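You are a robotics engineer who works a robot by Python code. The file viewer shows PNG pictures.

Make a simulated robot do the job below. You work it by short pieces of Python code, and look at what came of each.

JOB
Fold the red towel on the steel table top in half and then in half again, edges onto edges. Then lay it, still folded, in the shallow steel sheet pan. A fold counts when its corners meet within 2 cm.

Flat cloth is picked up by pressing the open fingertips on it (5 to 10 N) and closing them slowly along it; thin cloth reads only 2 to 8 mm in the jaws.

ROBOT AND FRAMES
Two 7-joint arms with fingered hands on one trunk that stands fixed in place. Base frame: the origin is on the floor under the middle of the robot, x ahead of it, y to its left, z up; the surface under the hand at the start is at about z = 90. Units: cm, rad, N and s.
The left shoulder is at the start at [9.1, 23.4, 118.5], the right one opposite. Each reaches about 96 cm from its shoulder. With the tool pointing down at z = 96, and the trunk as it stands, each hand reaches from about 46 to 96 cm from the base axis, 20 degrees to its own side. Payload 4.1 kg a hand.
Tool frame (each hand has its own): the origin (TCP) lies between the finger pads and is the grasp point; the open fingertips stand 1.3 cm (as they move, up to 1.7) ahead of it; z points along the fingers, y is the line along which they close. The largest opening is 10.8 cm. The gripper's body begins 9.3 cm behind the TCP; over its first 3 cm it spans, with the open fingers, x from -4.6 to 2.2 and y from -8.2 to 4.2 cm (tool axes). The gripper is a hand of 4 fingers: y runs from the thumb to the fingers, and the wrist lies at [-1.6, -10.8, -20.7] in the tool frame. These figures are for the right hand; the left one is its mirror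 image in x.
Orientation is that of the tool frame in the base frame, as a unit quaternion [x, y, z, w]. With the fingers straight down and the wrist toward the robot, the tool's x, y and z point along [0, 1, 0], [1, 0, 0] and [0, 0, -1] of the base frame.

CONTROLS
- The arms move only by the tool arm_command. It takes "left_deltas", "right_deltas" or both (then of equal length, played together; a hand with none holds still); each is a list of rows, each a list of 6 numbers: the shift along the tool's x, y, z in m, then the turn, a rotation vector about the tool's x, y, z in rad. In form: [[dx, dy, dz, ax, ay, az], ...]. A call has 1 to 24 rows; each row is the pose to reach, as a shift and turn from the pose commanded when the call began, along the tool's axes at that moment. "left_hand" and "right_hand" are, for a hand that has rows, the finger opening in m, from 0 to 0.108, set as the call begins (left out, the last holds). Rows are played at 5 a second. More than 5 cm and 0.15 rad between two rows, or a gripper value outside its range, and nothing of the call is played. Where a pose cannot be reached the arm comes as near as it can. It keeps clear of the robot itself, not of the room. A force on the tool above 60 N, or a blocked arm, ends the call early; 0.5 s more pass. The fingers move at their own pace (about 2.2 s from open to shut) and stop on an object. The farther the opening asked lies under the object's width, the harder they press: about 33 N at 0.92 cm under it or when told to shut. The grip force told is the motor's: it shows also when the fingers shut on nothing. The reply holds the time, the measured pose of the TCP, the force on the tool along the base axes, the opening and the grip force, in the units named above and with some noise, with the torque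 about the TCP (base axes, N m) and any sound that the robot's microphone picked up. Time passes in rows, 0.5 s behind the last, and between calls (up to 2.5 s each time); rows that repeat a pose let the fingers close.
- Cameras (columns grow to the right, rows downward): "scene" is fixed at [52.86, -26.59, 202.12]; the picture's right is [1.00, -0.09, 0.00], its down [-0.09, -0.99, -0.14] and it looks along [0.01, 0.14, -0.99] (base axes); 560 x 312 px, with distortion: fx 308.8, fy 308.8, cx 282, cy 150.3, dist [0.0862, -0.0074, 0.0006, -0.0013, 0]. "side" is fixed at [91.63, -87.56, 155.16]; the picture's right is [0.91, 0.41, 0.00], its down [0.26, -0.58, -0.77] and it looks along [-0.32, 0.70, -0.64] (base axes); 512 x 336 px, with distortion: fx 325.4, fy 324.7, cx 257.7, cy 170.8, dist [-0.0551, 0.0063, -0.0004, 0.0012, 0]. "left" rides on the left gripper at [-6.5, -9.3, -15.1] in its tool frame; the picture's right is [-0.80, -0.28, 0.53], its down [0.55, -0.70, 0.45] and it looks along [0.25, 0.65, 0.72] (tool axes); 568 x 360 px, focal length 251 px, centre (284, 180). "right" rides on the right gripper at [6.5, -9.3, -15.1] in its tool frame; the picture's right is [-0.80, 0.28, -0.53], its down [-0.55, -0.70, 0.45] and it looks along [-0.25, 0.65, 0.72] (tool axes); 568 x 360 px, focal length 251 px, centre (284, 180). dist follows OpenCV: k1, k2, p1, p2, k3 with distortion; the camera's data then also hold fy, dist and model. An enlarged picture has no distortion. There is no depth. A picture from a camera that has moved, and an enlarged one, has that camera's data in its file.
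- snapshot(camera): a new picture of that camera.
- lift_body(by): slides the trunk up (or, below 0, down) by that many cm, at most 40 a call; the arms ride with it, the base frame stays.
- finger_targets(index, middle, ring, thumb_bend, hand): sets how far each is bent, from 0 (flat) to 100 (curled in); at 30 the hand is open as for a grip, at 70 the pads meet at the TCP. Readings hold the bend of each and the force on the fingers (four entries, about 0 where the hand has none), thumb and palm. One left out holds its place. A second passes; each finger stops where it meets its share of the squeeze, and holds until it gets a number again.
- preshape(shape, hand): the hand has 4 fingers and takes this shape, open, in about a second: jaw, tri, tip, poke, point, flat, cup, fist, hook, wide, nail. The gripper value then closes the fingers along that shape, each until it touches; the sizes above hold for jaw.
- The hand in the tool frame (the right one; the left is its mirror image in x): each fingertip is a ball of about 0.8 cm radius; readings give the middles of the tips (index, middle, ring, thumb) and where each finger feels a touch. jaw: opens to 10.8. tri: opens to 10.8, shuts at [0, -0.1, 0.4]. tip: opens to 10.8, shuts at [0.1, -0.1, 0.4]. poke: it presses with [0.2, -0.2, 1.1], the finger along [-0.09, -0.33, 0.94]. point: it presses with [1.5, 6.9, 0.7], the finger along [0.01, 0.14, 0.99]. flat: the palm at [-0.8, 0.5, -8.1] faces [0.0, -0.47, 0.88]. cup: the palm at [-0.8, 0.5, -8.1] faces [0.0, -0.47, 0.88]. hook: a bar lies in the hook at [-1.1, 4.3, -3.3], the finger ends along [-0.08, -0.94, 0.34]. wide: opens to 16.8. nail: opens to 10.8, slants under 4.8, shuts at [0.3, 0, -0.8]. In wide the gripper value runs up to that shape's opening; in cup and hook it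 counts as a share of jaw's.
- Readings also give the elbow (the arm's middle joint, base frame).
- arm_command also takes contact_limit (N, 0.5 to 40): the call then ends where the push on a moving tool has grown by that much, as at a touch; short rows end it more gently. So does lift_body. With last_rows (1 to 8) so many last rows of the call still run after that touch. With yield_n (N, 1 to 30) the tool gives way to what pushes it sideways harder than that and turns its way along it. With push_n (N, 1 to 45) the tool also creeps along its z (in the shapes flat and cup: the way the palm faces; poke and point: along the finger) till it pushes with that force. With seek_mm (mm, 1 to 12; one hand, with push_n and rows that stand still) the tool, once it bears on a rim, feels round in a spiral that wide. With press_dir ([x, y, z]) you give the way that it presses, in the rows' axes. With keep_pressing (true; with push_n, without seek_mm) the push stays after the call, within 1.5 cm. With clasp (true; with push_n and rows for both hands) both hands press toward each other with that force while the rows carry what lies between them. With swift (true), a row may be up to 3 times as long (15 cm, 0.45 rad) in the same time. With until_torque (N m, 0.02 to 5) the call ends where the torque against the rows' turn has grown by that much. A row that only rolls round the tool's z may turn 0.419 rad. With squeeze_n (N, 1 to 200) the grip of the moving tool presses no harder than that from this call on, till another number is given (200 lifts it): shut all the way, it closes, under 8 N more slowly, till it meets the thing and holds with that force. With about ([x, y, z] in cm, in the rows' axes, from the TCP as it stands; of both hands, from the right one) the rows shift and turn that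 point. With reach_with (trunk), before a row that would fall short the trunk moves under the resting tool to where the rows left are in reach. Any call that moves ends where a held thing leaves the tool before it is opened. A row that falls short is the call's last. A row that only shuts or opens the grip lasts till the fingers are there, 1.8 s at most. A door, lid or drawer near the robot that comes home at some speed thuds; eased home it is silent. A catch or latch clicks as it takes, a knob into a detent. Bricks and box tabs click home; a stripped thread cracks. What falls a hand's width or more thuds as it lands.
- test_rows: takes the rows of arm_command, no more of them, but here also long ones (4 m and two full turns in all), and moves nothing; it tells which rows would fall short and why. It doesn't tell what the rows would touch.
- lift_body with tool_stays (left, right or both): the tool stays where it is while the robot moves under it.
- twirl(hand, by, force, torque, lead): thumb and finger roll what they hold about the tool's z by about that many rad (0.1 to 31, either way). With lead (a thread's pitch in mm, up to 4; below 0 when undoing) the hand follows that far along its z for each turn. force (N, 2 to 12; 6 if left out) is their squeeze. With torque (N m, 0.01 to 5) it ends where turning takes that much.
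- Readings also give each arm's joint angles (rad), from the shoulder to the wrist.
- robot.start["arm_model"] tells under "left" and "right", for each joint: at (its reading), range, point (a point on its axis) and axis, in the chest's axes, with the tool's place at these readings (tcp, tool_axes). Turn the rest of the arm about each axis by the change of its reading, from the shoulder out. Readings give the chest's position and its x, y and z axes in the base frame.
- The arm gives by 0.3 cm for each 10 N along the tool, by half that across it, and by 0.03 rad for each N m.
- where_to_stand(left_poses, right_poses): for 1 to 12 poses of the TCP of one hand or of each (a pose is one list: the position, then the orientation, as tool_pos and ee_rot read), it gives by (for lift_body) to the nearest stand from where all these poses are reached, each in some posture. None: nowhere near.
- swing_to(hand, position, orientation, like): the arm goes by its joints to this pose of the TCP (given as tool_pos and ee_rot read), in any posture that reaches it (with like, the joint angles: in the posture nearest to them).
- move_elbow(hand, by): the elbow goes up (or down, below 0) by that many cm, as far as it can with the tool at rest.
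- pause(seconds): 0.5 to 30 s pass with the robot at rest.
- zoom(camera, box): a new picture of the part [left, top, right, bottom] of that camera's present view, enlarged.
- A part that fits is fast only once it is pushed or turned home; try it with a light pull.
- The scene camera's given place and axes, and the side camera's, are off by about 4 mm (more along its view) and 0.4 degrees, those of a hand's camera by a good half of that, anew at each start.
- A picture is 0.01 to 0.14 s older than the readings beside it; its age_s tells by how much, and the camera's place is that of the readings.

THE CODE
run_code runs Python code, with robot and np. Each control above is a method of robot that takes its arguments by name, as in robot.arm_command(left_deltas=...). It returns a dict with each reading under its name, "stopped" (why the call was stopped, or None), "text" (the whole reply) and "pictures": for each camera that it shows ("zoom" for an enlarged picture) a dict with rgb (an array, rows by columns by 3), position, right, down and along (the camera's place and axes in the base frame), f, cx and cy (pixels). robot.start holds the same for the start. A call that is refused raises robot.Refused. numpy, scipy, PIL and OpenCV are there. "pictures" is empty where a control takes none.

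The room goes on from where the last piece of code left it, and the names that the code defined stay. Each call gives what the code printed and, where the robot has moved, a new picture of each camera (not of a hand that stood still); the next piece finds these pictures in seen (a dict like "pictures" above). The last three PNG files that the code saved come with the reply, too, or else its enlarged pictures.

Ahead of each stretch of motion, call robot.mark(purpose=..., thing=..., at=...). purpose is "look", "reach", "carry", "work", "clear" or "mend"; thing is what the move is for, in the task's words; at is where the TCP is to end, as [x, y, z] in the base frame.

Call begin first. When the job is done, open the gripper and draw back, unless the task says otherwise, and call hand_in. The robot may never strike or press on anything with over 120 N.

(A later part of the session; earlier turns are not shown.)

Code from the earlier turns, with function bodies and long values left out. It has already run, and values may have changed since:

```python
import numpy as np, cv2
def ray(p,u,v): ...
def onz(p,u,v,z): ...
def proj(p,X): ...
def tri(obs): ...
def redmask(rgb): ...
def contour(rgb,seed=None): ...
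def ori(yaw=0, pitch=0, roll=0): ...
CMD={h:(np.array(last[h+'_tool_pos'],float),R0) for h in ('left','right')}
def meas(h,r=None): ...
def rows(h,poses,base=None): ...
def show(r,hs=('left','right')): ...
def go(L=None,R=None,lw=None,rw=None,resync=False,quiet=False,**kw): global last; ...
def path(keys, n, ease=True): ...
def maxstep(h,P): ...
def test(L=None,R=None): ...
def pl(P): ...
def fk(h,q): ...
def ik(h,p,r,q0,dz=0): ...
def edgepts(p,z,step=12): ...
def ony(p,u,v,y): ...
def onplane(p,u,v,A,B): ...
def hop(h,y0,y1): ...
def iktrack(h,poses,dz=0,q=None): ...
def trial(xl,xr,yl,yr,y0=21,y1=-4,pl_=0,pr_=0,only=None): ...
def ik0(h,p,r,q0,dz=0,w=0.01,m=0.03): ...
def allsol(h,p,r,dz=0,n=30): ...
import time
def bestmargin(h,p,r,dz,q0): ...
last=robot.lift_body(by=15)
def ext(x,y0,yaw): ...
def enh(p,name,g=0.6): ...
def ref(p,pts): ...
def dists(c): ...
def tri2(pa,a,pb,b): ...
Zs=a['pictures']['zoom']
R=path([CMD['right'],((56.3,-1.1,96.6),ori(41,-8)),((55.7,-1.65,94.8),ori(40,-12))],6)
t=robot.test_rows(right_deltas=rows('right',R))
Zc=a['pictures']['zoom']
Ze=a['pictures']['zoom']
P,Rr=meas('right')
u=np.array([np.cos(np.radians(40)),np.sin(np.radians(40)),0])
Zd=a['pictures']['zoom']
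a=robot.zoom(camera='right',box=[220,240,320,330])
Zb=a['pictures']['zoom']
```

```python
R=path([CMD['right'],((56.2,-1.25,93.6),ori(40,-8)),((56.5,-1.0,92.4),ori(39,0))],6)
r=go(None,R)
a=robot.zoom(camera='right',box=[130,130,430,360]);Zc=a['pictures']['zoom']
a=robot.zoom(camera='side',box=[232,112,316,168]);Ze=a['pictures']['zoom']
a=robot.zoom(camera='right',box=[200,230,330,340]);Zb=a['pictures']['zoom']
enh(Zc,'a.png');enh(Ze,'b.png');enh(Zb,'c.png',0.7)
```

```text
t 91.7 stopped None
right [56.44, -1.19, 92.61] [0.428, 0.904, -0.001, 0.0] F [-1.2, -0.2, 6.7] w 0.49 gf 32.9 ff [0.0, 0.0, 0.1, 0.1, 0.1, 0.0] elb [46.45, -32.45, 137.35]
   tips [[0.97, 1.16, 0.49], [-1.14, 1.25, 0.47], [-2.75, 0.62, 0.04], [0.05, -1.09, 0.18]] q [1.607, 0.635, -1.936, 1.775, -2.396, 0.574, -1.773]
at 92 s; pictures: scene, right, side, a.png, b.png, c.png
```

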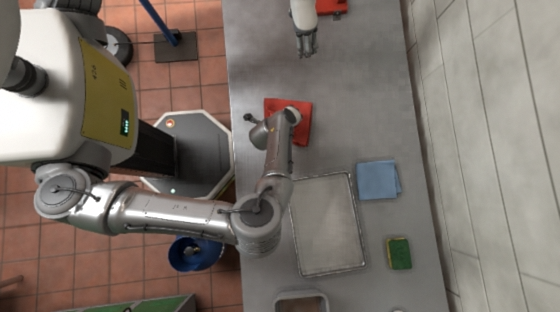

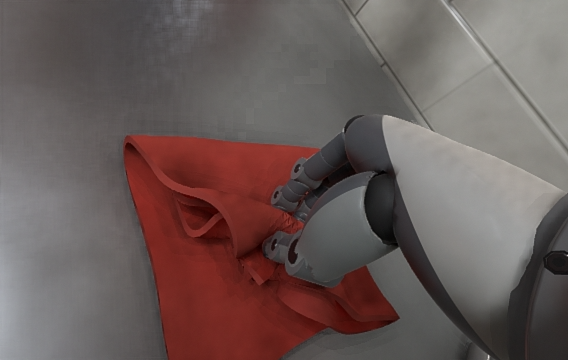

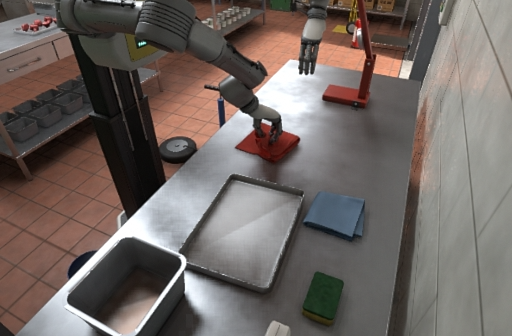

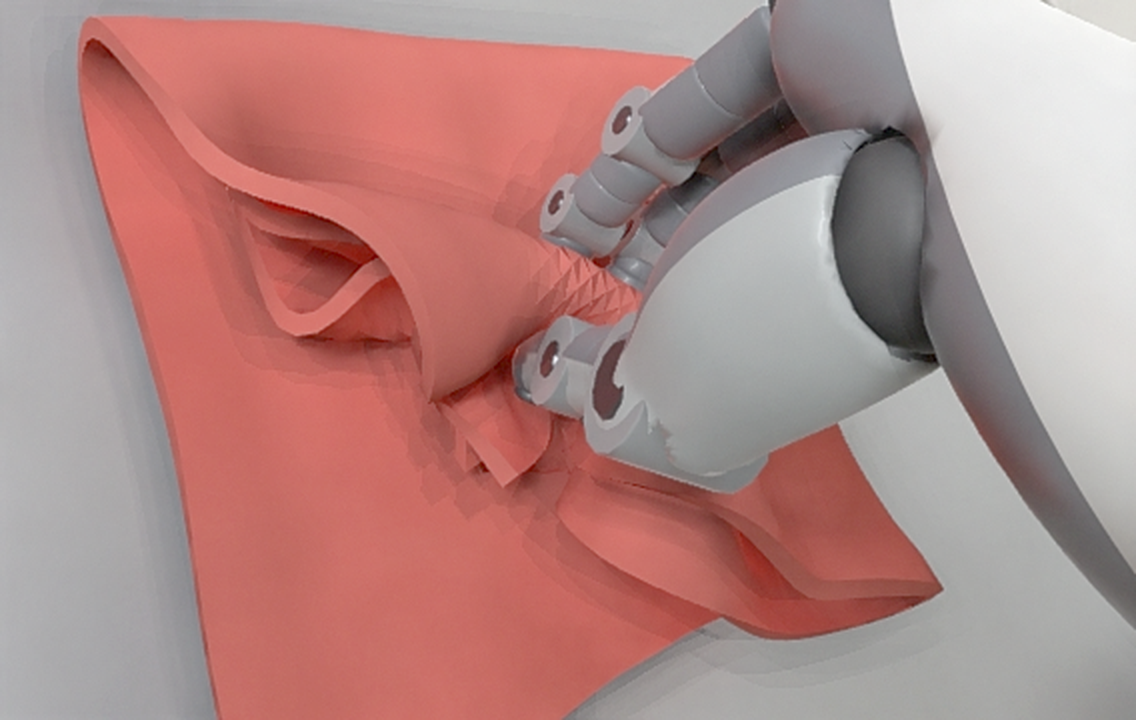

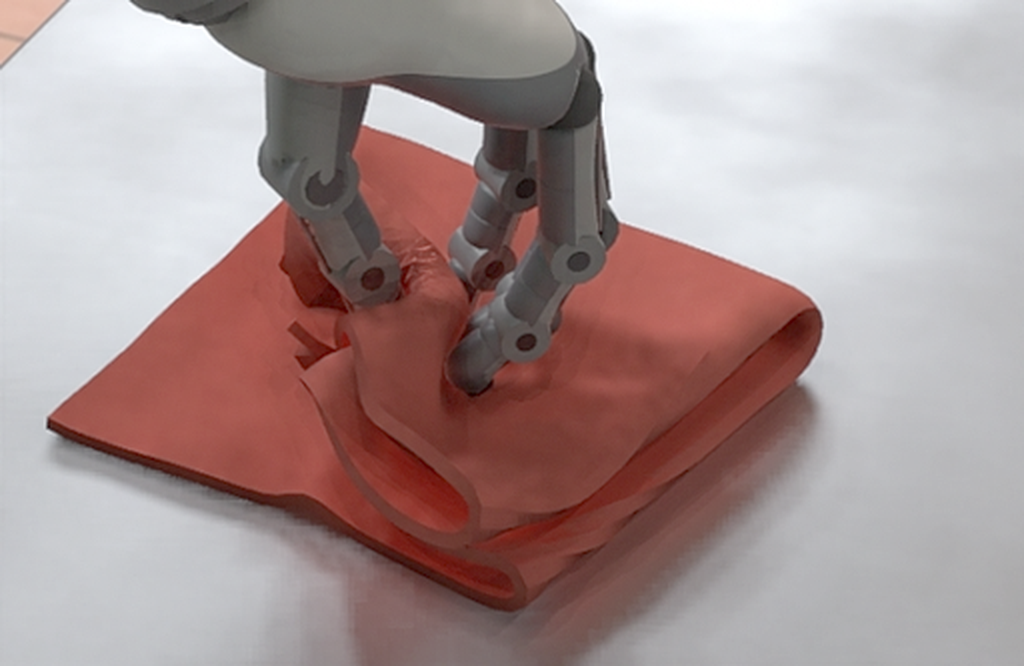

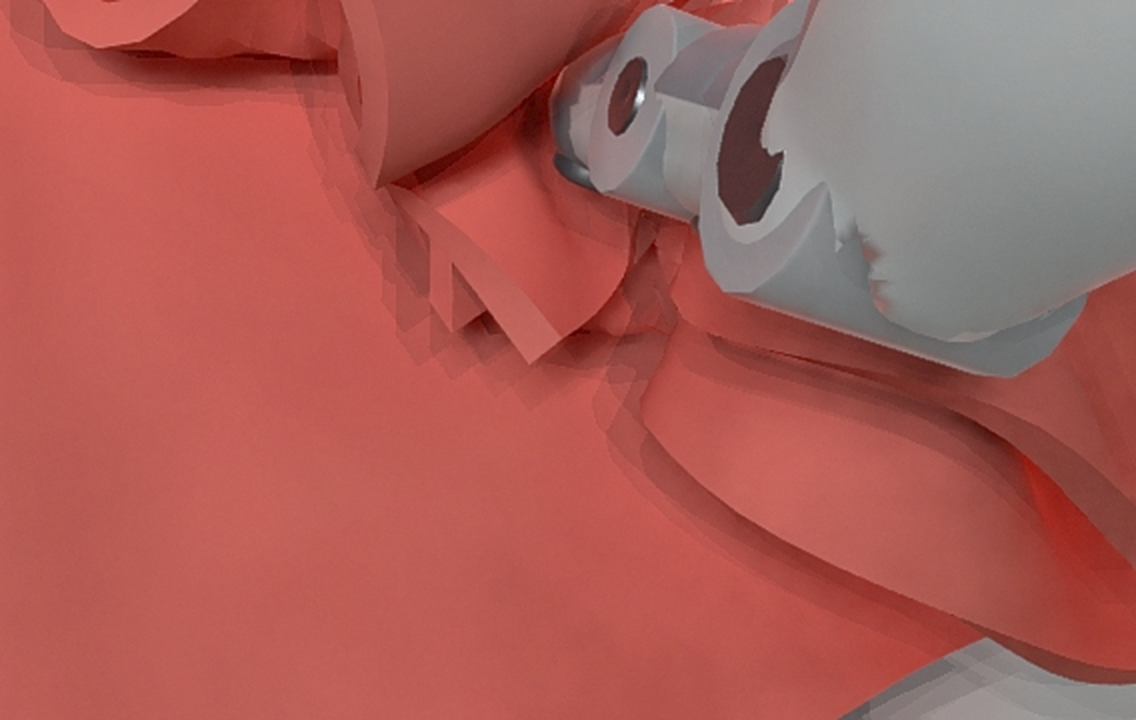

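```python
print('NR',onz(Ze,48/2,417/2,90.45),'NL',tri2(Zb,(560,340),Ze,(294,323)),'tip2',tri2(Zb,(452,330),Ze,(297,356)))
r=go(None,[((56.5,-1.05,92.5),ori(39,0))]*4,rw=3.6)
a=robot.zoom(camera='right',box=[130,130,430,360]);Zc=a['pictures']['zoom']
a=robot.zoom(camera='side',box=[232,118,302,168]);Ze=a['pictures']['zoom']
a=robot.zoom(camera='right',box=[180,240,330,360]);Zb=a['pictures']['zoom']
enh(Zc,'a.png');enh(Ze,'b.png');enh(Zb,'c.png',0.7)
```

```text
NR [47.06 -7.79 90.45] NL (array([53.12, -3.67, 92.92]), [0.1, 0.1]) tip2 (array([52.94, -3.18, 91.38]), [0.05, 0.05])
t 93.0 stopped None
right [56.43, -1.24, 92.68] [0.429, 0.903, -0.001, 0.0] F [0.0, 0.4, 2.3] w 3.76 gf 23.4 ff [0.1, 0.0, 0.1, 0.1, 0.1, 0.0] elb [46.22, -32.63, 137.42]
   tips [[0.77, 2.48, 0.34], [-0.98, 2.48, 0.3], [-2.68, 2.35, -0.04], [-0.11, -1.91, 0.25]] q [1.606, 0.637, -1.934, 1.777, -2.402, 0.578, -1.772]
at 93 s; pictures: scene, right, side, a.png, b.png, c.png
```

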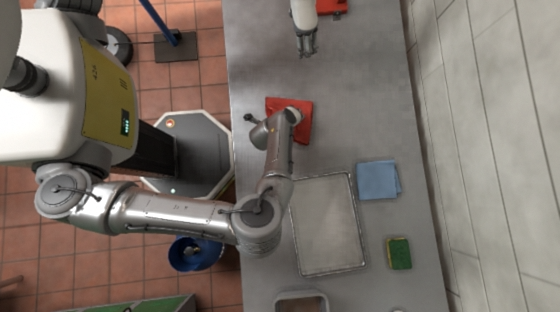

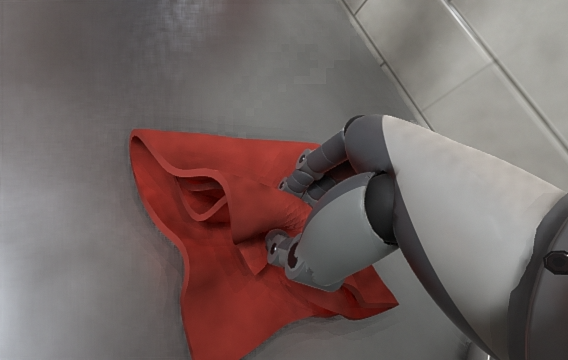

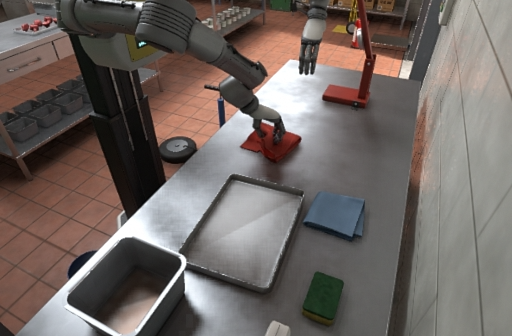

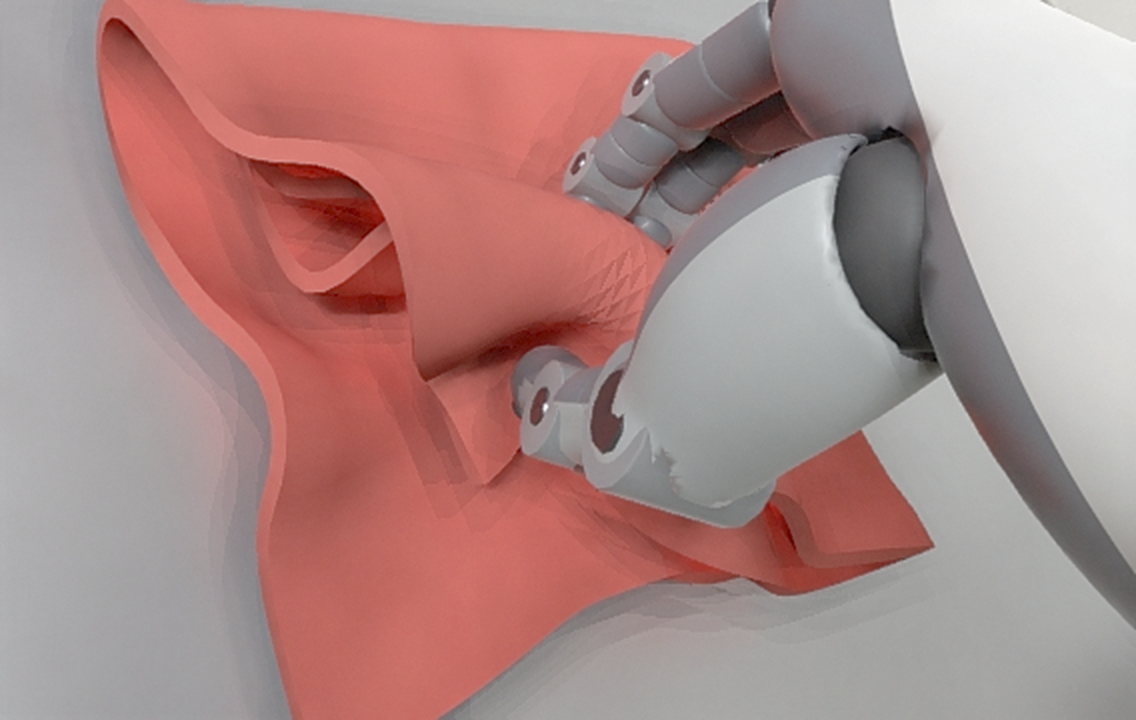

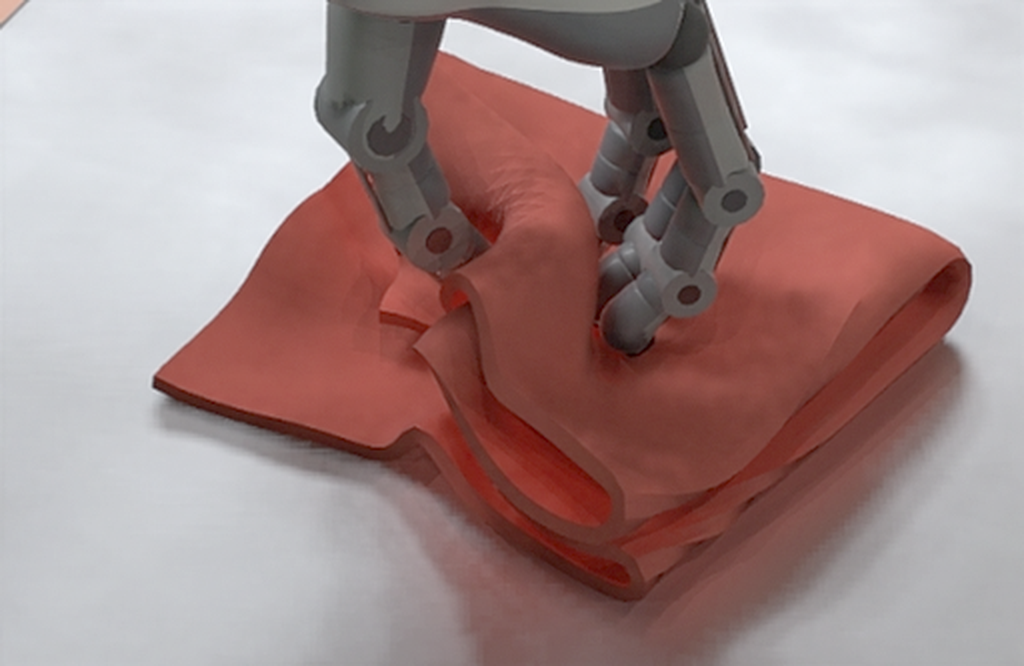

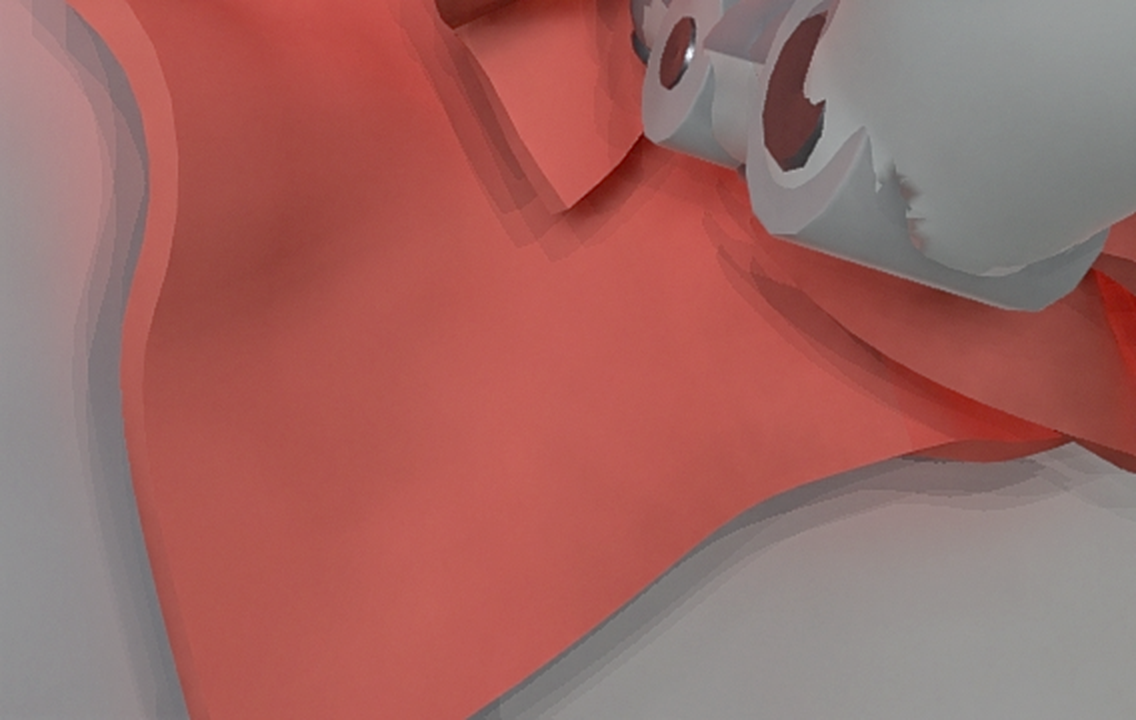

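```python
r=go(None,[((56.5,-1.05,93.3),ori(39,0)),((56.5,-1.05,94.2),ori(39,0))],quiet=True)
r=go(None,[((56.5,-1.05,95.2),ori(39,0)),((56.5,-1.05,96.0),ori(39,0)),((56.5,-1.05,96.5),ori(39,0)),((56.5,-1.05,96.5),ori(39,0))],rw=8)
a=robot.zoom(camera='right',box=[120,130,400,360]);Zc=a['pictures']['zoom']
a=robot.zoom(camera='side',box=[232,118,306,168]);Ze=a['pictures']['zoom']
enh(Zc,'a.png');enh(Ze,'b.png')
```

```text
t 96.2 stopped None
right [56.46, -1.07, 96.38] [0.429, 0.903, -0.001, 0.0] F [0.3, -0.2, -0.4] w 7.93 gf 0.0 ff [0.0, 0.1, 0.1, 0.1, 0.1, 0.0] elb [45.42, -32.83, 141.08]
   tips [[0.94, 4.78, 0.4], [-0.93, 4.86, 0.41], [-2.79, 4.82, 0.0], [-0.45, -4.67, 0.3]] q [1.71, 0.668, -1.96, 1.826, -2.309, 0.56, -1.785]
at 96 s; pictures: scene, right, side, a.png, b.png
```

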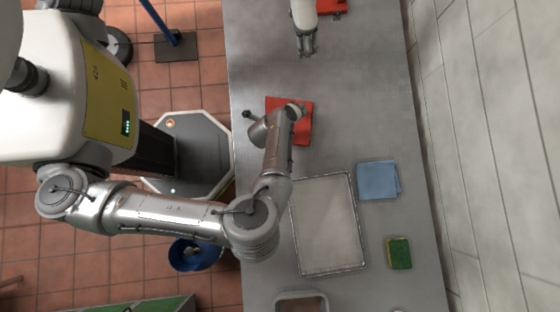

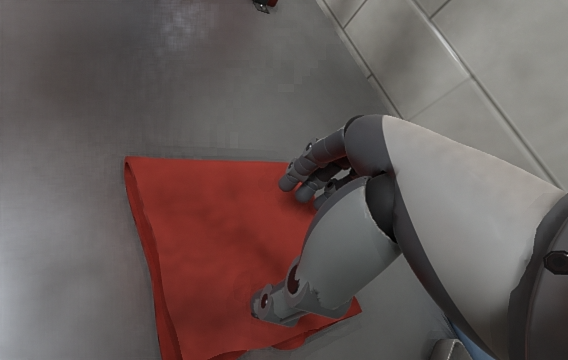

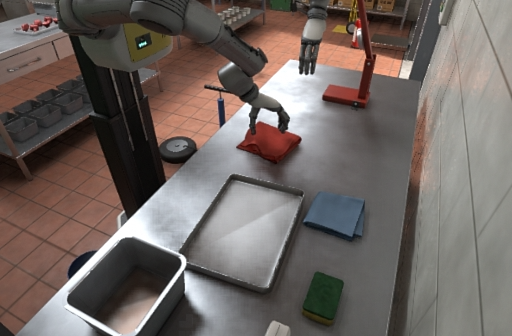

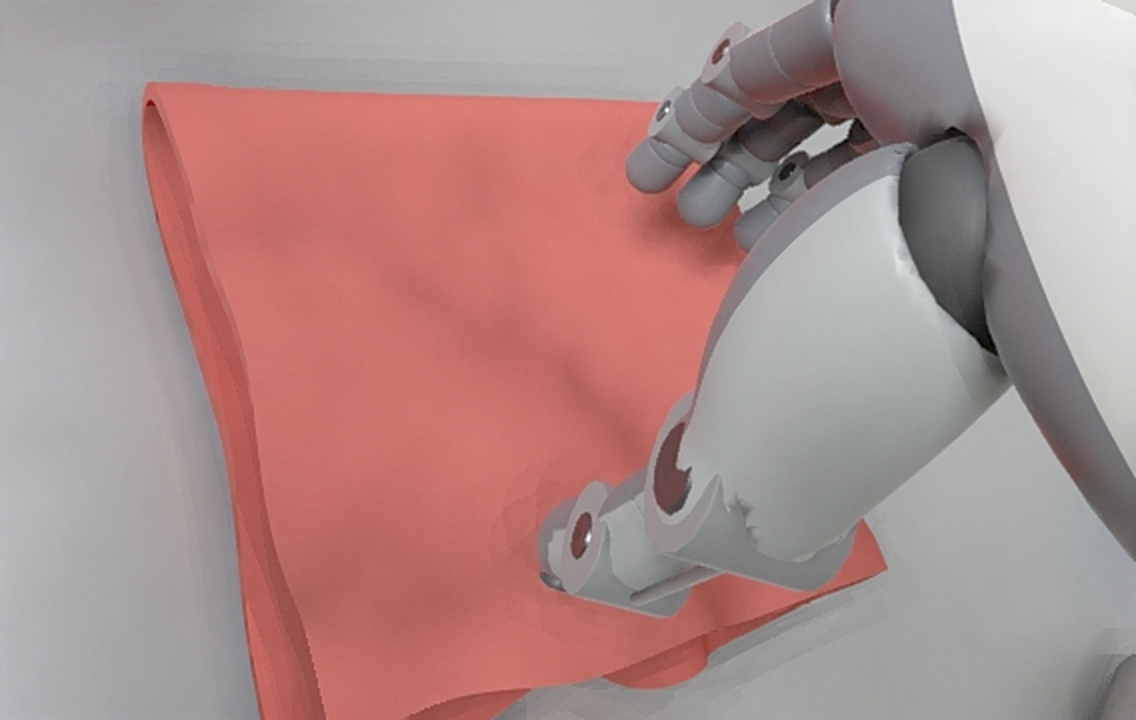

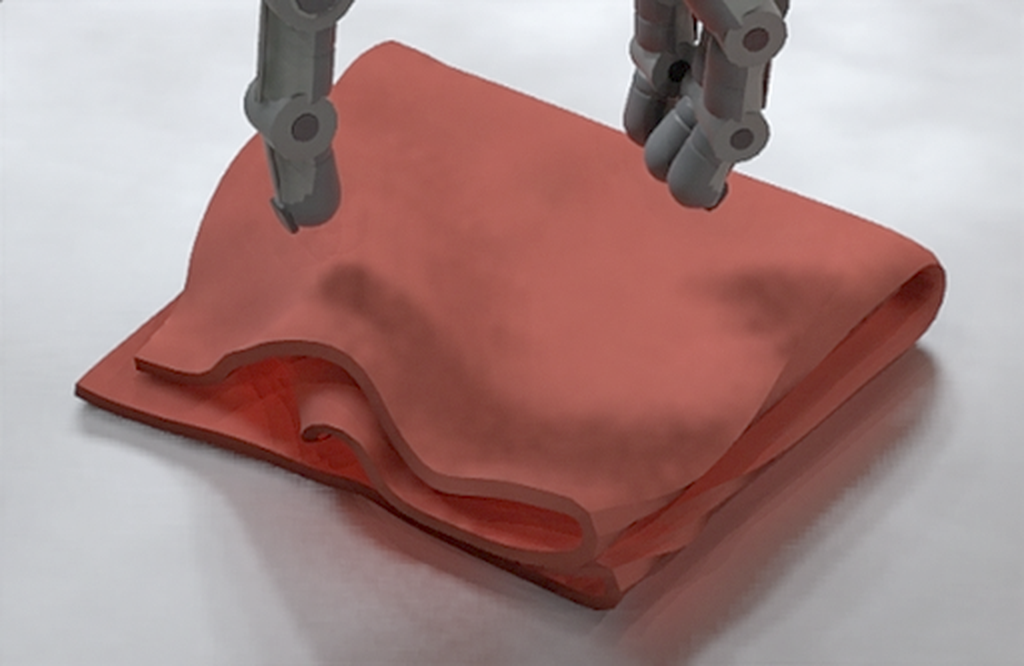

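```python
a=robot.zoom(camera='side',box=[236,134,276,162]);Zd=a['pictures']['zoom'];enh(Zd,'a.png',0.45)
a=robot.zoom(camera='scene',box=[250,86,330,152]);Zs=a['pictures']['zoom'];enh(Zs,'b.png')
a=robot.zoom(camera='left',box=[290,80,440,220]);Zb=a['pictures']['zoom'];enh(Zb,'c.png',0.6)
```

```text
at 96 s; pictures: a.png, b.png, c.png
```

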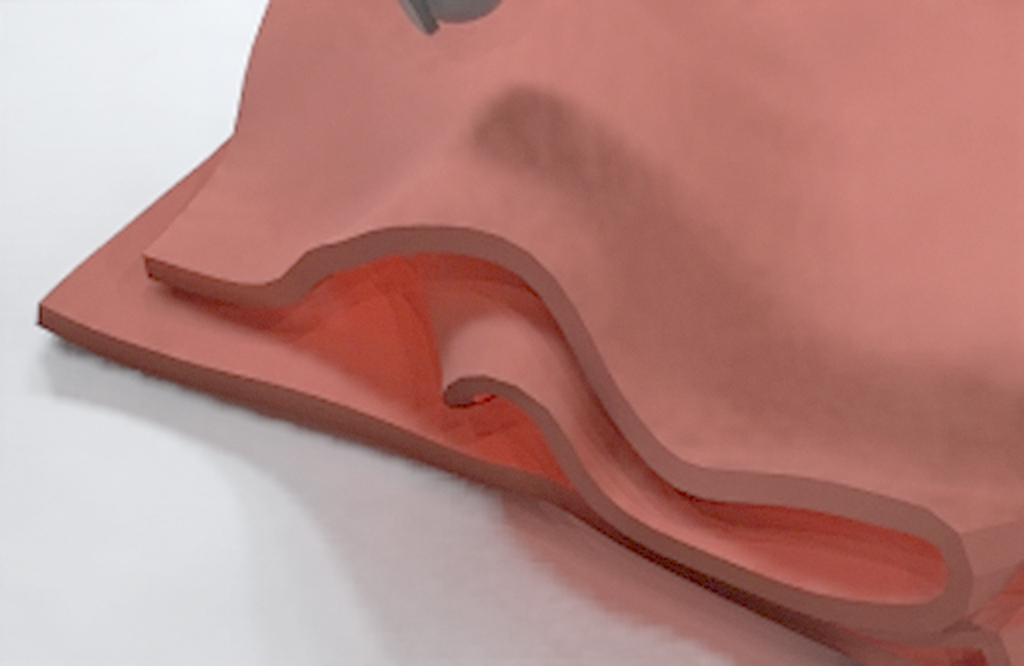

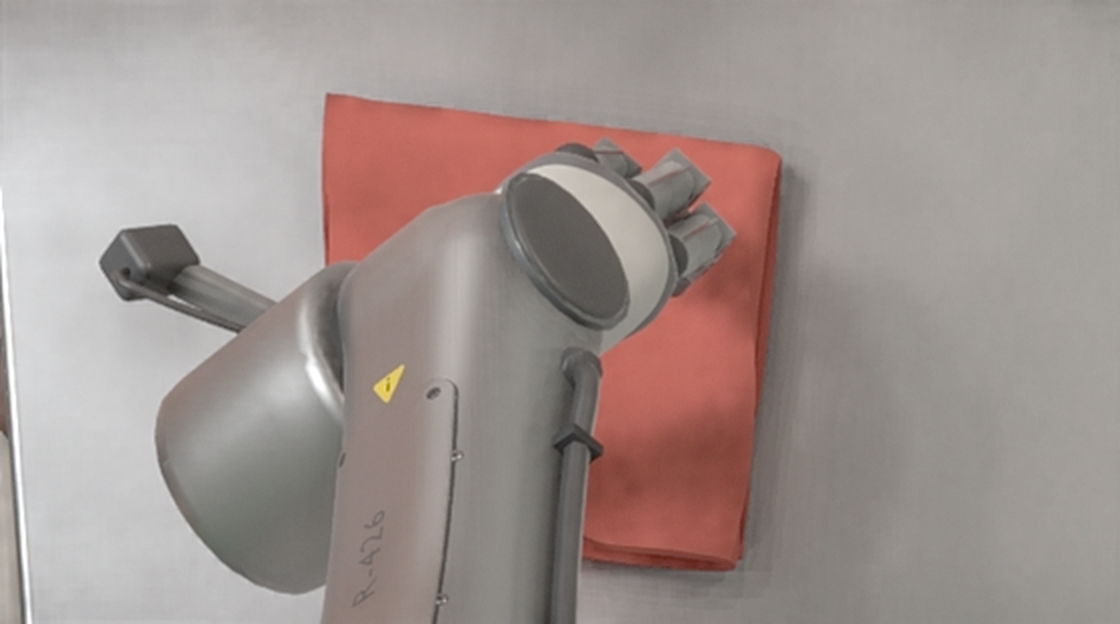

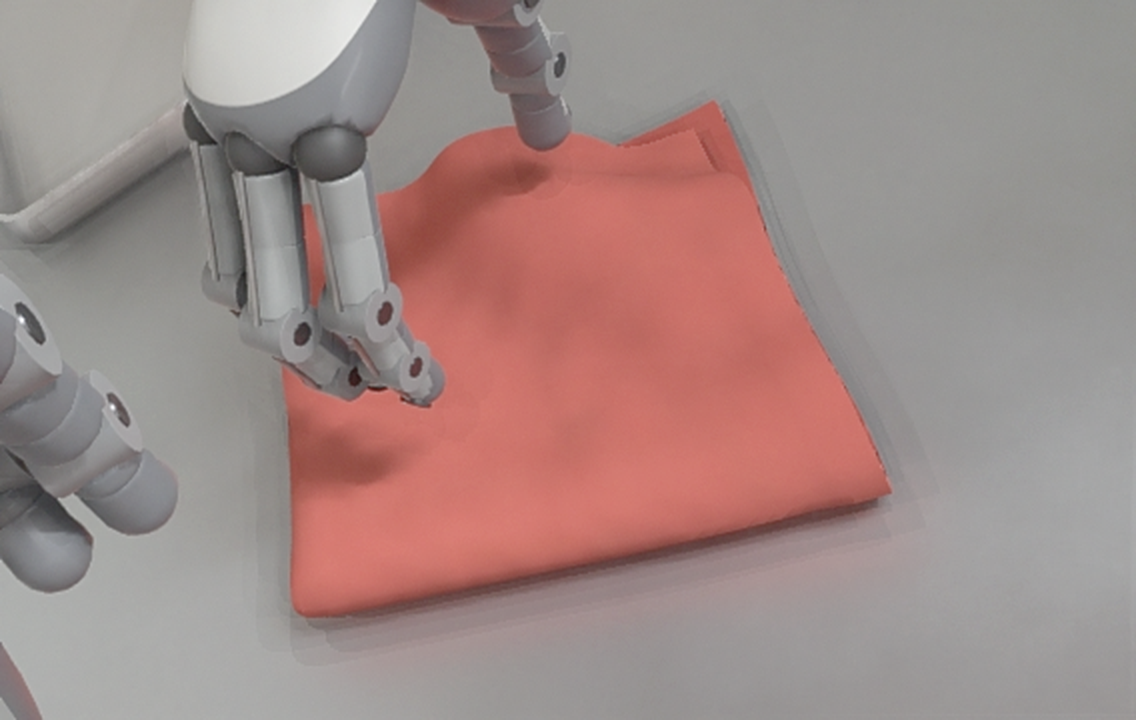

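```python
print('far edge scene',ref(Zs,[(781,160,91.5),(772,260,91.0),(760,400,90.8),(742,555,90.8),(736,568,92),(328,94,91.8)]))
print('far edge side',ref(Ze,[(612,590,90.7),(592,535,92.2),(943,283,91.5),(760,470,90.5)]),'NR',ref(Ze,[(77,386,90.45)]))
print('left cam',ref(Zb,[(293,608,91.3),(290,480,91.3),(288,400,91.0),(890,490,91.3),(716,101,90.45),(695,129,91.2)]))
def camsep(pl,rl,pr,rr): return np.linalg.norm(np.array(pl)+rl.apply([-6.5,-9.3,-15.1])-np.array(pr)-rr.apply([6.5,-9.3,-15.1]))
print(ori(0,0,10).apply([0,0,-1]))
qL=np.array([1.3,0.6,-1.2,1.3,-2.4,1.0,-2.0]);qR=np.array([1.5,0.8,-1.6,1.6,-2.4,0.9,-2.0])
def keys(yl,yr,ro,pe=0):
    KL=[((64.6,6,92),ori(-6+yl,-8,ro)),((64.6,6,92),ori(-6+yl,-18,ro)),((55,6.5,107),ori(-6+yl,-10,ro)),((59,-26,109),ori(3+yl,0,ro)),((71,-25.4,92.5),ori(3+yl,pe,ro))]
    KR=[((63.4,-5.4,92),ori(-6+yr,-8,-ro)),((63.4,-5.4,92),ori(-6+yr,-18,-ro)),((53.8,-4.9,107),ori(-6+yr,-10,-ro)),((59.6,-37.4,109),ori(3+yr,0,-ro)),((71.6,-36.8,92.5),ori(3+yr,pe,-ro))]
    return KL,KR
for yl,yr,ro in ((-15,15,-12),(-20,10,-12),(-10,5,-16)):
    KL,KR=keys(yl,yr,ro)
    print((yl,yr,ro),'cam sep',[round(camsep(*a,*b),1) for a,b in zip(KL,KR)])
    for dz in (-5,0,7,15):
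        print('  dz',dz,'L',[round(float(bestmargin('left',p,r,dz,qL)[1]),2) for p,r in KL],'R',[round(float(bestmargin('right',p,r,dz,qR)[1]),2) for p,r in KR])
```

```text
far edge scene [array([67.56,  6.07]), array([66.84,  2.24]), array([65.8 , -3.23]), array([64.46, -9.24]), array([64.06, -9.91]), array([50.16, 10.28])]
far edge side [array([ 63.35, -10.11]), array([ 62.78, -10.12]), array([66.79,  4.65]), array([64.85, -3.79])] NR [array([47.47, -7.55])]
left cam [array([67.26,  4.99]), array([66.2 , -0.08]), array([65.57, -3.84]), array([49.64,  9.39]), array([47.78, -7.59]), array([48.92, -6.15])]
[ 0.   -0.17  0.98]
(-15, 15, -12) cam sep [np.float64(8.9), np.float64(7.2), np.float64(8.5), np.float64(10.0), np.float64(10.0)]
  dz -5 L [0.56, 0.45, 0.71, 0.7, 0.51] R [0.87, 0.77, 0.66, -0.03, -2.95]
  dz 0 L [0.59, 0.45, 0.68, 0.68, 0.47] R [0.88, 0.79, 0.61, -0.04, -0.31]
  dz 7 L [0.63, 0.44, 0.64, 0.63, 0.41] R [0.92, 0.81, 0.58, -0.08, 0.04]
  dz 15 L [0.66, 0.4, 0.65, 0.58, 0.29] R [0.85, 0.81, 0.58, -0.12, 0.13]
(-20, 10, -12) cam sep [np.float64(8.9), np.float64(7.3), np.float64(8.6), np.float64(10.0), np.float64(10.0)]
  dz -5 L [0.42, 0.34, 0.61, 0.71, 0.52] R [0.86, 0.89, 0.64, 0.08, -0.14]
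  dz 0 L [0.43, 0.33, 0.63, 0.69, 0.48] R [0.86, 0.91, 0.59, 0.07, -0.17]
  dz 7 L [0.44, 0.31, 0.67, 0.65, 0.42] R [0.9, 0.94, 0.56, 0.05, -0.24]
  dz 15 L [0.43, 0.26, -9.0, 0.6, 0.3] R [0.8, 0.94, 0.56, 0.01, 0.13]
(-10, 5, -16) cam sep [np.float64(9.1), np.float64(8.3), np.float64(9.0), np.float64(9.7), np.float64(9.7)]
  dz -5 L [0.68, 0.56, 0.7, 0.71, 0.53] R [0.83, 0.97, 0.61, 0.18, -0.04]
  dz 0 L [0.71, 0.56, 0.66, 0.69, 0.49] R [0.84, 0.98, 0.56, 0.17, -0.08]
  dz 7 L [0.75, 0.54, 0.62, 0.65, 0.43] R [0.87, 1.02, 0.53, 0.14, -0.14]
  dz 15 L [0.77, 0.5, 0.64, 0.59, 0.32] R [0.75, 1.02, 0.54, 0.11, 0.16]
at 96 s; pictures: none, as the robot has not moved
```

```python
def frame(a): a=np.radians(a);return np.array([np.cos(a),np.sin(a),0]),np.array([-np.sin(a),np.cos(a),0])
def plan(yl,yr,rl,rr,pe=0,yr2=None,ty=-32.3):
    yr2=yr if yr2 is None else yr2
    u,v=frame(-12);M=np.array([65.37,-2.8,0])-2.4*u
    def pair(M,a,z,p,yr_=yr):
        u,v=frame(a);M=np.array([M[0],M[1],z]);return (M+5*v,ori(a+yl,p,-rl)),(M-5*v,ori(a+yr_,p,rr))
    u2,v2=frame(3.3);E=np.array([66.9,ty,0])+4.9*u2
    S_=[pair(M,-12,97,-8),pair(M,-12,91.8,-8),pair(M,-12,91.8,-18),pair(M-4*u,-12,98,-15),pair(M-8*u,-12,107,-10),pair((58,-16),-4,110,-5),pair(E-13*u2,3.3,108,-3,yr2),pair(E-6.5*u2,3.3,100,0,yr2),pair(E,3.3,92.3,pe,yr2),pair(E,3.3,103,pe,yr2)]
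    KL=[((63,14,106),ori(-60+yl/3,-3,-rl/3)),((64,7,101),ori(-40+yl*2/3,-6,-rl*2/3))]+[s[0] for s in S_]
    KR=[((58,-5,98.5),ori(25,-3,rr/3)),((60.5,-7,98.5),ori(10+yr/2,-6,rr*2/3))]+[s[1] for s in S_]
    return KL,KR
for cfg in ((-15,15,10,10,0,None),(-15,10,12,12,0,None),(-20,10,10,10,0,0),(-15,5,14,14,0,None),(-10,0,16,16,0,None)):
    KL,KR=plan(*cfg)
    t=robot.test_rows(left_deltas=rows('left',KL),right_deltas=rows('right',KR))
    print(cfg,[round(float(camsep(*a,*b)),1) for a,b in zip(KL,KR)][2:],[l for l in t['text'].split('\n') if 'fingertips' not in l])
```

```text
(-15, 15, 10, 10, 0, None) [6.3, 6.3, 4.7, 5.2, 6.0, 6.8, 7.1, 7.5, 7.5, 7.5] ['left hand would fall short: row 5, 6, 8, 9, 10, 11, 12 (row 5: joint 3, 5 at its end (1 is at the shoulder); short by 0.1 cm and 0.087 rad; another posture of the arm reaches the last pose; with reach_with the robot looks for a place from which the rows are in reach)', 'right hand would fall short: row 9, 10, 11, 12 (row 9: joint 7 at its end (1 is at the shoulder); short by 1.0 cm and 0.052 rad; another posture of the arm reaches the last pose; with reach_with the robot looks for a place from which the rows are in reach)']
(-15, 10, 12, 12, 0, None) [6.7, 6.7, 5.4, 5.8, 6.5, 7.1, 7.4, 7.7, 7.7, 7.7] ['left hand would fall short: row 5, 8, 9, 10, 11, 12 (row 5: joint 3, 5 at its end (1 is at the shoulder); short by 0.1 cm and 0.052 rad; the last pose is in reach with the trunk moved by -10.0 cm; with reach_with the robot looks for a place from which the rows are in reach)', 'right hand would fall short: row 10, 11, 12 (row 10: joint 7 at its end (1 is at the shoulder); short by 9.2 cm and 0.052 rad; another posture of the arm reaches the last pose; with reach_with the robot looks for a place from which the rows are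 in reach)']
(-20, 10, 10, 10, 0, 0) [6.3, 6.3, 4.8, 5.2, 6.0, 6.8, 5.6, 5.9, 5.9, 5.9] ['left hand would fall short: row 5, 8, 9, 10, 11, 12 (row 5: joint 3, 5 at its end (1 is at the shoulder); short by 0.2 cm and 0.07 rad; the last pose is in reach with the trunk moved by -20.0 cm; with reach_with the robot looks for a place from which the rows are in reach)']
(-15, 5, 14, 14, 0, None) [7.2, 7.2, 6.1, 6.5, 7.0, 7.5, 7.7, 8.0, 8.0, 8.0] ["left hand would fall short: row 8, 9, 10, 11, 12 (row 8: the arm would meet the robot's body; short by 4.0 cm and 0.035 rad; the last pose is in reach with the trunk moved by -5.0 cm; with reach_with the robot looks for a place from which the rows are in reach)", 'right hand would fall short: row 10, 11, 12 (row 10: joint 7 at its end (1 is at the shoulder); short by 0.5 cm and 0.0 rad; another posture of the arm reaches the last pose; with reach_with the robot looks for a place from which the rows are in reach)']
(-10, 0, 16, 16, 0, None) [7.1, 7.1, 6.5, 6.7, 7.0, 7.2, 7.3, 7.5, 7.5, 7.5] ["left hand would fall short: row 8, 9, 10, 11, 12 (row 8: the arm would meet the robot's body; short by 3.8 cm and 0.035 rad; the last pose is in reach with the trunk moved by -20.0 cm; with reach_with the robot looks for a place from which the rows are in reach)", 'right hand would fall short: row 11, 12 (row 11: joint 7 at its end (1 is at the shoulder); short by 3.9 cm and 0.0 rad; another posture of the arm reaches the last pose; with reach_with the robot looks for a place from which the rows are in reach)']
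at 96 s; pictures: scene, side
```

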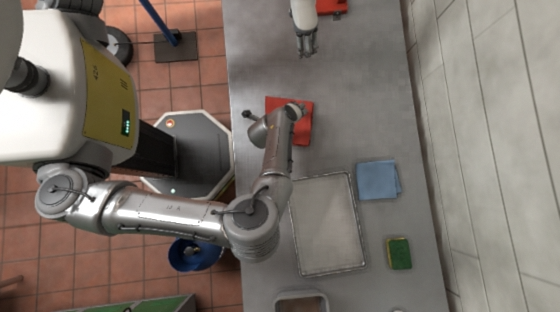

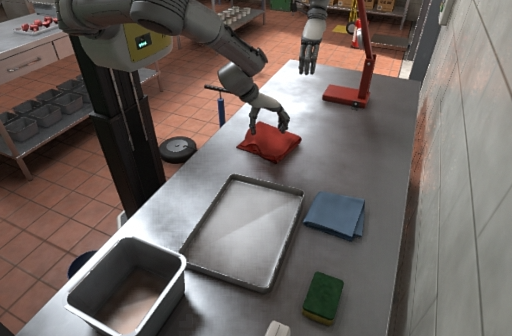

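```python
for cfg in ((-20,10,10,10,0,0),(-15,0,14,14,0,None)):
  for ty in (-32.3,-31):
    KL,KR=plan(*cfg,ty=ty)
    print(cfg,ty)
    for i in range(2,12):
        r=robot.where_to_stand(left_poses=pl([KL[i]]));r2=robot.where_to_stand(right_poses=pl([KR[i]]))
        print('  ',i,KL[i][0],r['text'],'|',KR[i][0],r2['text'])
    print('  all',robot.where_to_stand(left_poses=pl(KL[2:]),right_poses=pl(KR[2:]))['text'])
```

```text
(-20, 10, 10, 10, 0, 0) -32.3
   2 [64.06  2.59 97.  ] by: 0.0 | [61.98 -7.19 97.  ] by: 0.0
   3 [64.06  2.59 91.8 ] by: 0.0 | [61.98 -7.19 91.8 ] by: 0.0
   4 [64.06  2.59 91.8 ] by: -10.0 | [61.98 -7.19 91.8 ] by: 0.0
   5 [60.15  3.42 98.  ] by: 0.0 | [58.07 -6.36 98.  ] by: 0.0
   6 [ 56.24   4.25 107.  ] by: 0.0 | [ 54.16  -5.53 107.  ] by: 0.0
   7 [ 58.35 -11.01 110.  ] by: -20.0 | [ 57.65 -20.99 110.  ] by: 0.0
   8 [ 58.53 -27.77 108.  ] by: -40.0 | [ 59.1  -37.76 108.  ] by: 0.0
   9 [ 65.01 -27.4  100.  ] by: -30.0 | [ 65.59 -37.38 100.  ] by: 0.0
   10 [ 71.5  -27.03  92.3 ] by: -30.0 | [ 72.08 -37.01  92.3 ] by: -10.0
   11 [ 71.5  -27.03 103.  ] by: -20.0 | [ 72.08 -37.01 103.  ] by: 0.0
  all by: None
(-20, 10, 10, 10, 0, 0) -31
   2 [64.06  2.59 97.  ] by: 0.0 | [61.98 -7.19 97.  ] by: 0.0
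   3 [64.06  2.59 91.8 ] by: 0.0 | [61.98 -7.19 91.8 ] by: 0.0
   4 [64.06  2.59 91.8 ] by: -10.0 | [61.98 -7.19 91.8 ] by: 0.0
   5 [60.15  3.42 98.  ] by: 0.0 | [58.07 -6.36 98.  ] by: 0.0
   6 [ 56.24   4.25 107.  ] by: 0.0 | [ 54.16  -5.53 107.  ] by: 0.0
   7 [ 58.35 -11.01 110.  ] by: -20.0 | [ 57.65 -20.99 110.  ] by: 0.0
   8 [ 58.53 -26.47 108.  ] by: -40.0 | [ 59.1  -36.46 108.  ] by: 0.0
   9 [ 65.01 -26.1  100.  ] by: -30.0 | [ 65.59 -36.08 100.  ] by: 0.0
   10 [ 71.5  -25.73  92.3 ] by: -30.0 | [ 72.08 -35.71  92.3 ] by: -10.0
   11 [ 71.5  -25.73 103.  ] by: -20.0 | [ 72.08 -35.71 103.  ] by: 0.0
  all by: None
(-15, 0, 14, 14, 0, None) -32.3
   2 [64.06  2.59 97.  ] by: 0.0 | [61.98 -7.19 97.  ] by: 0.0
   3 [64.06  2.59 91.8 ] by: 0.0 | [61.98 -7.19 91.8 ] by: 0.0
   4 [64.06  2.59 91.8 ] by: -10.0 | [61.98 -7.19 91.8 ] by: 0.0
   5 [60.15  3.42 98.  ] by: 0.0 | [58.07 -6.36 98.  ] by: 0.0
   6 [ 56.24   4.25 107.  ] by: 0.0 | [ 54.16  -5.53 107.  ] by: 0.0
   7 [ 58.35 -11.01 110.  ] by: -20.0 | [ 57.65 -20.99 110.  ] by: 0.0
   8 [ 58.53 -27.77 108.  ] by: -40.0 | [ 59.1  -37.76 108.  ] by: 0.0
   9 [ 65.01 -27.4  100.  ] by: -30.0 | [ 65.59 -37.38 100.  ] by: 0.0
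   10 [ 71.5  -27.03  92.3 ] by: -30.0 | [ 72.08 -37.01  92.3 ] by: -10.0
   11 [ 71.5  -27.03 103.  ] by: -20.0 | [ 72.08 -37.01 103.  ] by: 0.0
  all by: None
(-15, 0, 14, 14, 0, None) -31
   2 [64.06  2.59 97.  ] by: 0.0 | [61.98 -7.19 97.  ] by: 0.0
   3 [64.06  2.59 91.8 ] by: 0.0 | [61.98 -7.19 91.8 ] by: 0.0
   4 [64.06  2.59 91.8 ] by: -10.0 | [61.98 -7.19 91.8 ] by: 0.0
   5 [60.15  3.42 98.  ] by: 0.0 | [58.07 -6.36 98.  ] by: 0.0
   6 [ 56.24   4.25 107.  ] by: 0.0 | [ 54.16  -5.53 107.  ] by: 0.0
   7 [ 58.35 -11.01 110.  ] by: -20.0 | [ 57.65 -20.99 110.  ] by: 0.0
   8 [ 58.53 -26.47 108.  ] by: -40.0 | [ 59.1  -36.46 108.  ] by: 0.0
   9 [ 65.01 -26.1  100.  ] by: -30.0 | [ 65.59 -36.08 100.  ] by: 0.0
   10 [ 71.5  -25.73  92.3 ] by: -30.0 | [ 72.08 -35.71  92.3 ] by: -10.0
   11 [ 71.5  -25.73 103.  ] by: -20.0 | [ 72.08 -35.71 103.  ] by: 0.0
  all by: None
at 96 s; pictures: scene, side
```

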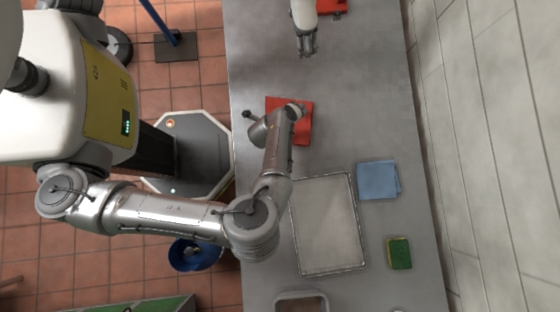

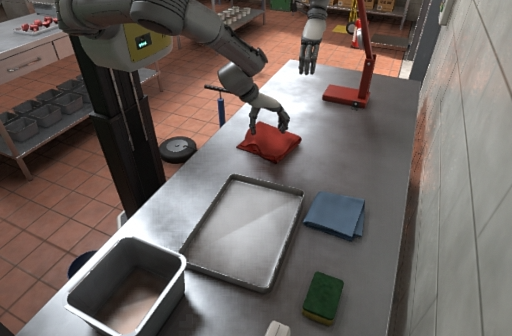

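```python
t0=time.time()
for yaw,pt,ro in ((-20,0,-10),(-35,0,-10),(-35,10,-15),(-50,0,-10),(-25,0,-25),(-25,-10,-10)):
    s=[]
    for y in (-14,-18,-22,-26):
        P=[((59.5,y,106.5),ori(yaw,pt,ro)),((65,y,100),ori(yaw,pt,ro)),((71,y,92.5),ori(yaw,pt,ro))]
        s.append((y,robot.where_to_stand(left_poses=pl(P))['text'][4:]))
    print('L',(yaw,pt,ro),s)
for yaw,pt,ro in ((10,0,10),(0,0,10),(-10,0,10),(0,-10,10),(-10,0,0)):
    s=[]
    for y in (-28,-36):
        P=[((59.5,y,106.5),ori(yaw,pt,ro)),((65,y,100),ori(yaw,pt,ro)),((71,y,92.5),ori(yaw,pt,ro))]
        s.append((y,robot.where_to_stand(right_poses=pl(P))['text'][4:]))
    print('R',(yaw,pt,ro),s)
print(time.time()-t0)
```

```text
L (-20, 0, -10) [(-14, '-30.0'), (-18, '-30.0'), (-22, '-30.0'), (-26, 'None')]
L (-35, 0, -10) [(-14, '-30.0'), (-18, '-30.0'), (-22, '-30.0'), (-26, 'None')]
L (-35, 10, -15) [(-14, '-30.0'), (-18, '-30.0'), (-22, '-30.0'), (-26, '-40.0')]
L (-50, 0, -10) [(-14, '-30.0'), (-18, '-30.0'), (-22, '-30.0'), (-26, 'None')]
L (-25, 0, -25) [(-14, '-30.0'), (-18, '-30.0'), (-22, '-30.0'), (-26, '-40.0')]
L (-25, -10, -10) [(-14, '-30.0'), (-18, '-30.0'), (-22, 'None'), (-26, 'None')]
R (10, 0, 10) [(-28, '0.0'), (-36, '-10.0')]
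R (0, 0, 10) [(-28, '0.0'), (-36, '0.0')]
R (-10, 0, 10) [(-28, '0.0'), (-36, '0.0')]
R (0, -10, 10) [(-28, '0.0'), (-36, '-10.0')]
R (-10, 0, 0) [(-28, '0.0'), (-36, '0.0')]
6.441730976104736
at 96 s; pictures: scene, side
```

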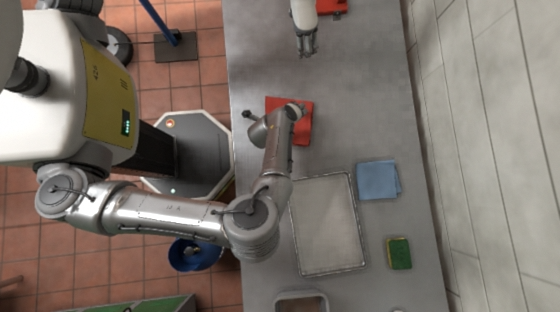

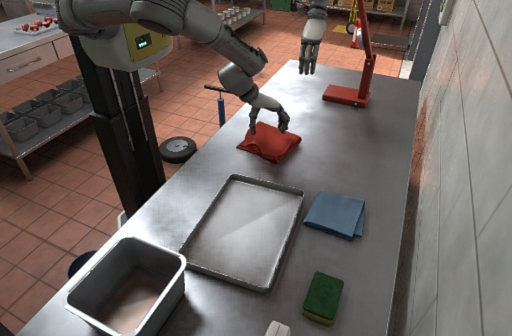

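```python
def plan2(yl,yr,rl,rr,yl2,yr2,pe,yL,a2=3.3,x0=59.5,x1=71):
    u,v=frame(-12);M=np.array([65.37,-2.8,0])-2.4*u
    def pair(M,a,z,p,l=yl,r_=yr):
        u,v=frame(a);M=np.array([M[0],M[1],z]);return (M+5*v,ori(a+l,p,-rl)),(M-5*v,ori(a+r_,p,rr))
    u2,v2=frame(a2);E=np.array([x1+0.3,yL-5,0])
    S_=[pair(M,-12,91.8,-8),pair(M,-12,91.8,-16),pair(M-7*u,-12,107,-5),pair((59,-16),-4,109,0),pair(E-(x1-x0)*u2,a2,106.5,pe,yl2,yr2),pair(E-(x1-x0)/2*u2,a2,100,pe,yl2,yr2),pair(E,a2,92.8,pe,yl2,yr2)]
    return [s[0] for s in S_],[s[1] for s in S_]
for cfg in ((-15,10,12,12,-25,0,5),(-15,10,12,12,-35,-10,5),(-15,5,14,14,-25,-10,10),(-15,5,14,14,-35,-20,10)):
    s=[]
    for yL in (-20,-22,-24,-25.5):
        KL,KR=plan2(*cfg,yL)
        s.append((yL,robot.where_to_stand(left_poses=pl(KL),right_poses=pl(KR))['text'][4:],robot.where_to_stand(left_poses=pl(KL))['text'][4:]))
    print(cfg,s,[round(float(camsep(*a,*b)),1) for a,b in zip(KL,KR)])
```

```text
(-15, 10, 12, 12, -25, 0, 5) [(-20, '-30.0', '-30.0'), (-22, '-40.0', '-40.0'), (-24, '-40.0', '-40.0'), (-25.5, '-40.0', '-40.0')] [6.7, 5.7, 7.1, 7.7, 8.4, 8.4, 8.4]
(-15, 10, 12, 12, -35, -10, 5) [(-20, '-30.0', '-30.0'), (-22, '-30.0', '-30.0'), (-24, '-40.0', '-40.0'), (-25.5, '-40.0', '-40.0')] [6.7, 5.7, 7.1, 7.7, 8.5, 8.5, 8.5]
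(-15, 5, 14, 14, -25, -10, 10) [(-20, '-30.0', '-30.0'), (-22, '-40.0', '-40.0'), (-24, '-40.0', '-40.0'), (-25.5, '-40.0', '-40.0')] [7.2, 6.3, 7.5, 8.0, 8.0, 8.0, 8.0]
(-15, 5, 14, 14, -35, -20, 10) [(-20, '-30.0', '-30.0'), (-22, '-30.0', '-30.0'), (-24, '-40.0', '-40.0'), (-25.5, '-40.0', '-40.0')] [7.2, 6.3, 7.5, 8.0, 8.2, 8.2, 8.2]
at 96 s; pictures: scene, side
```

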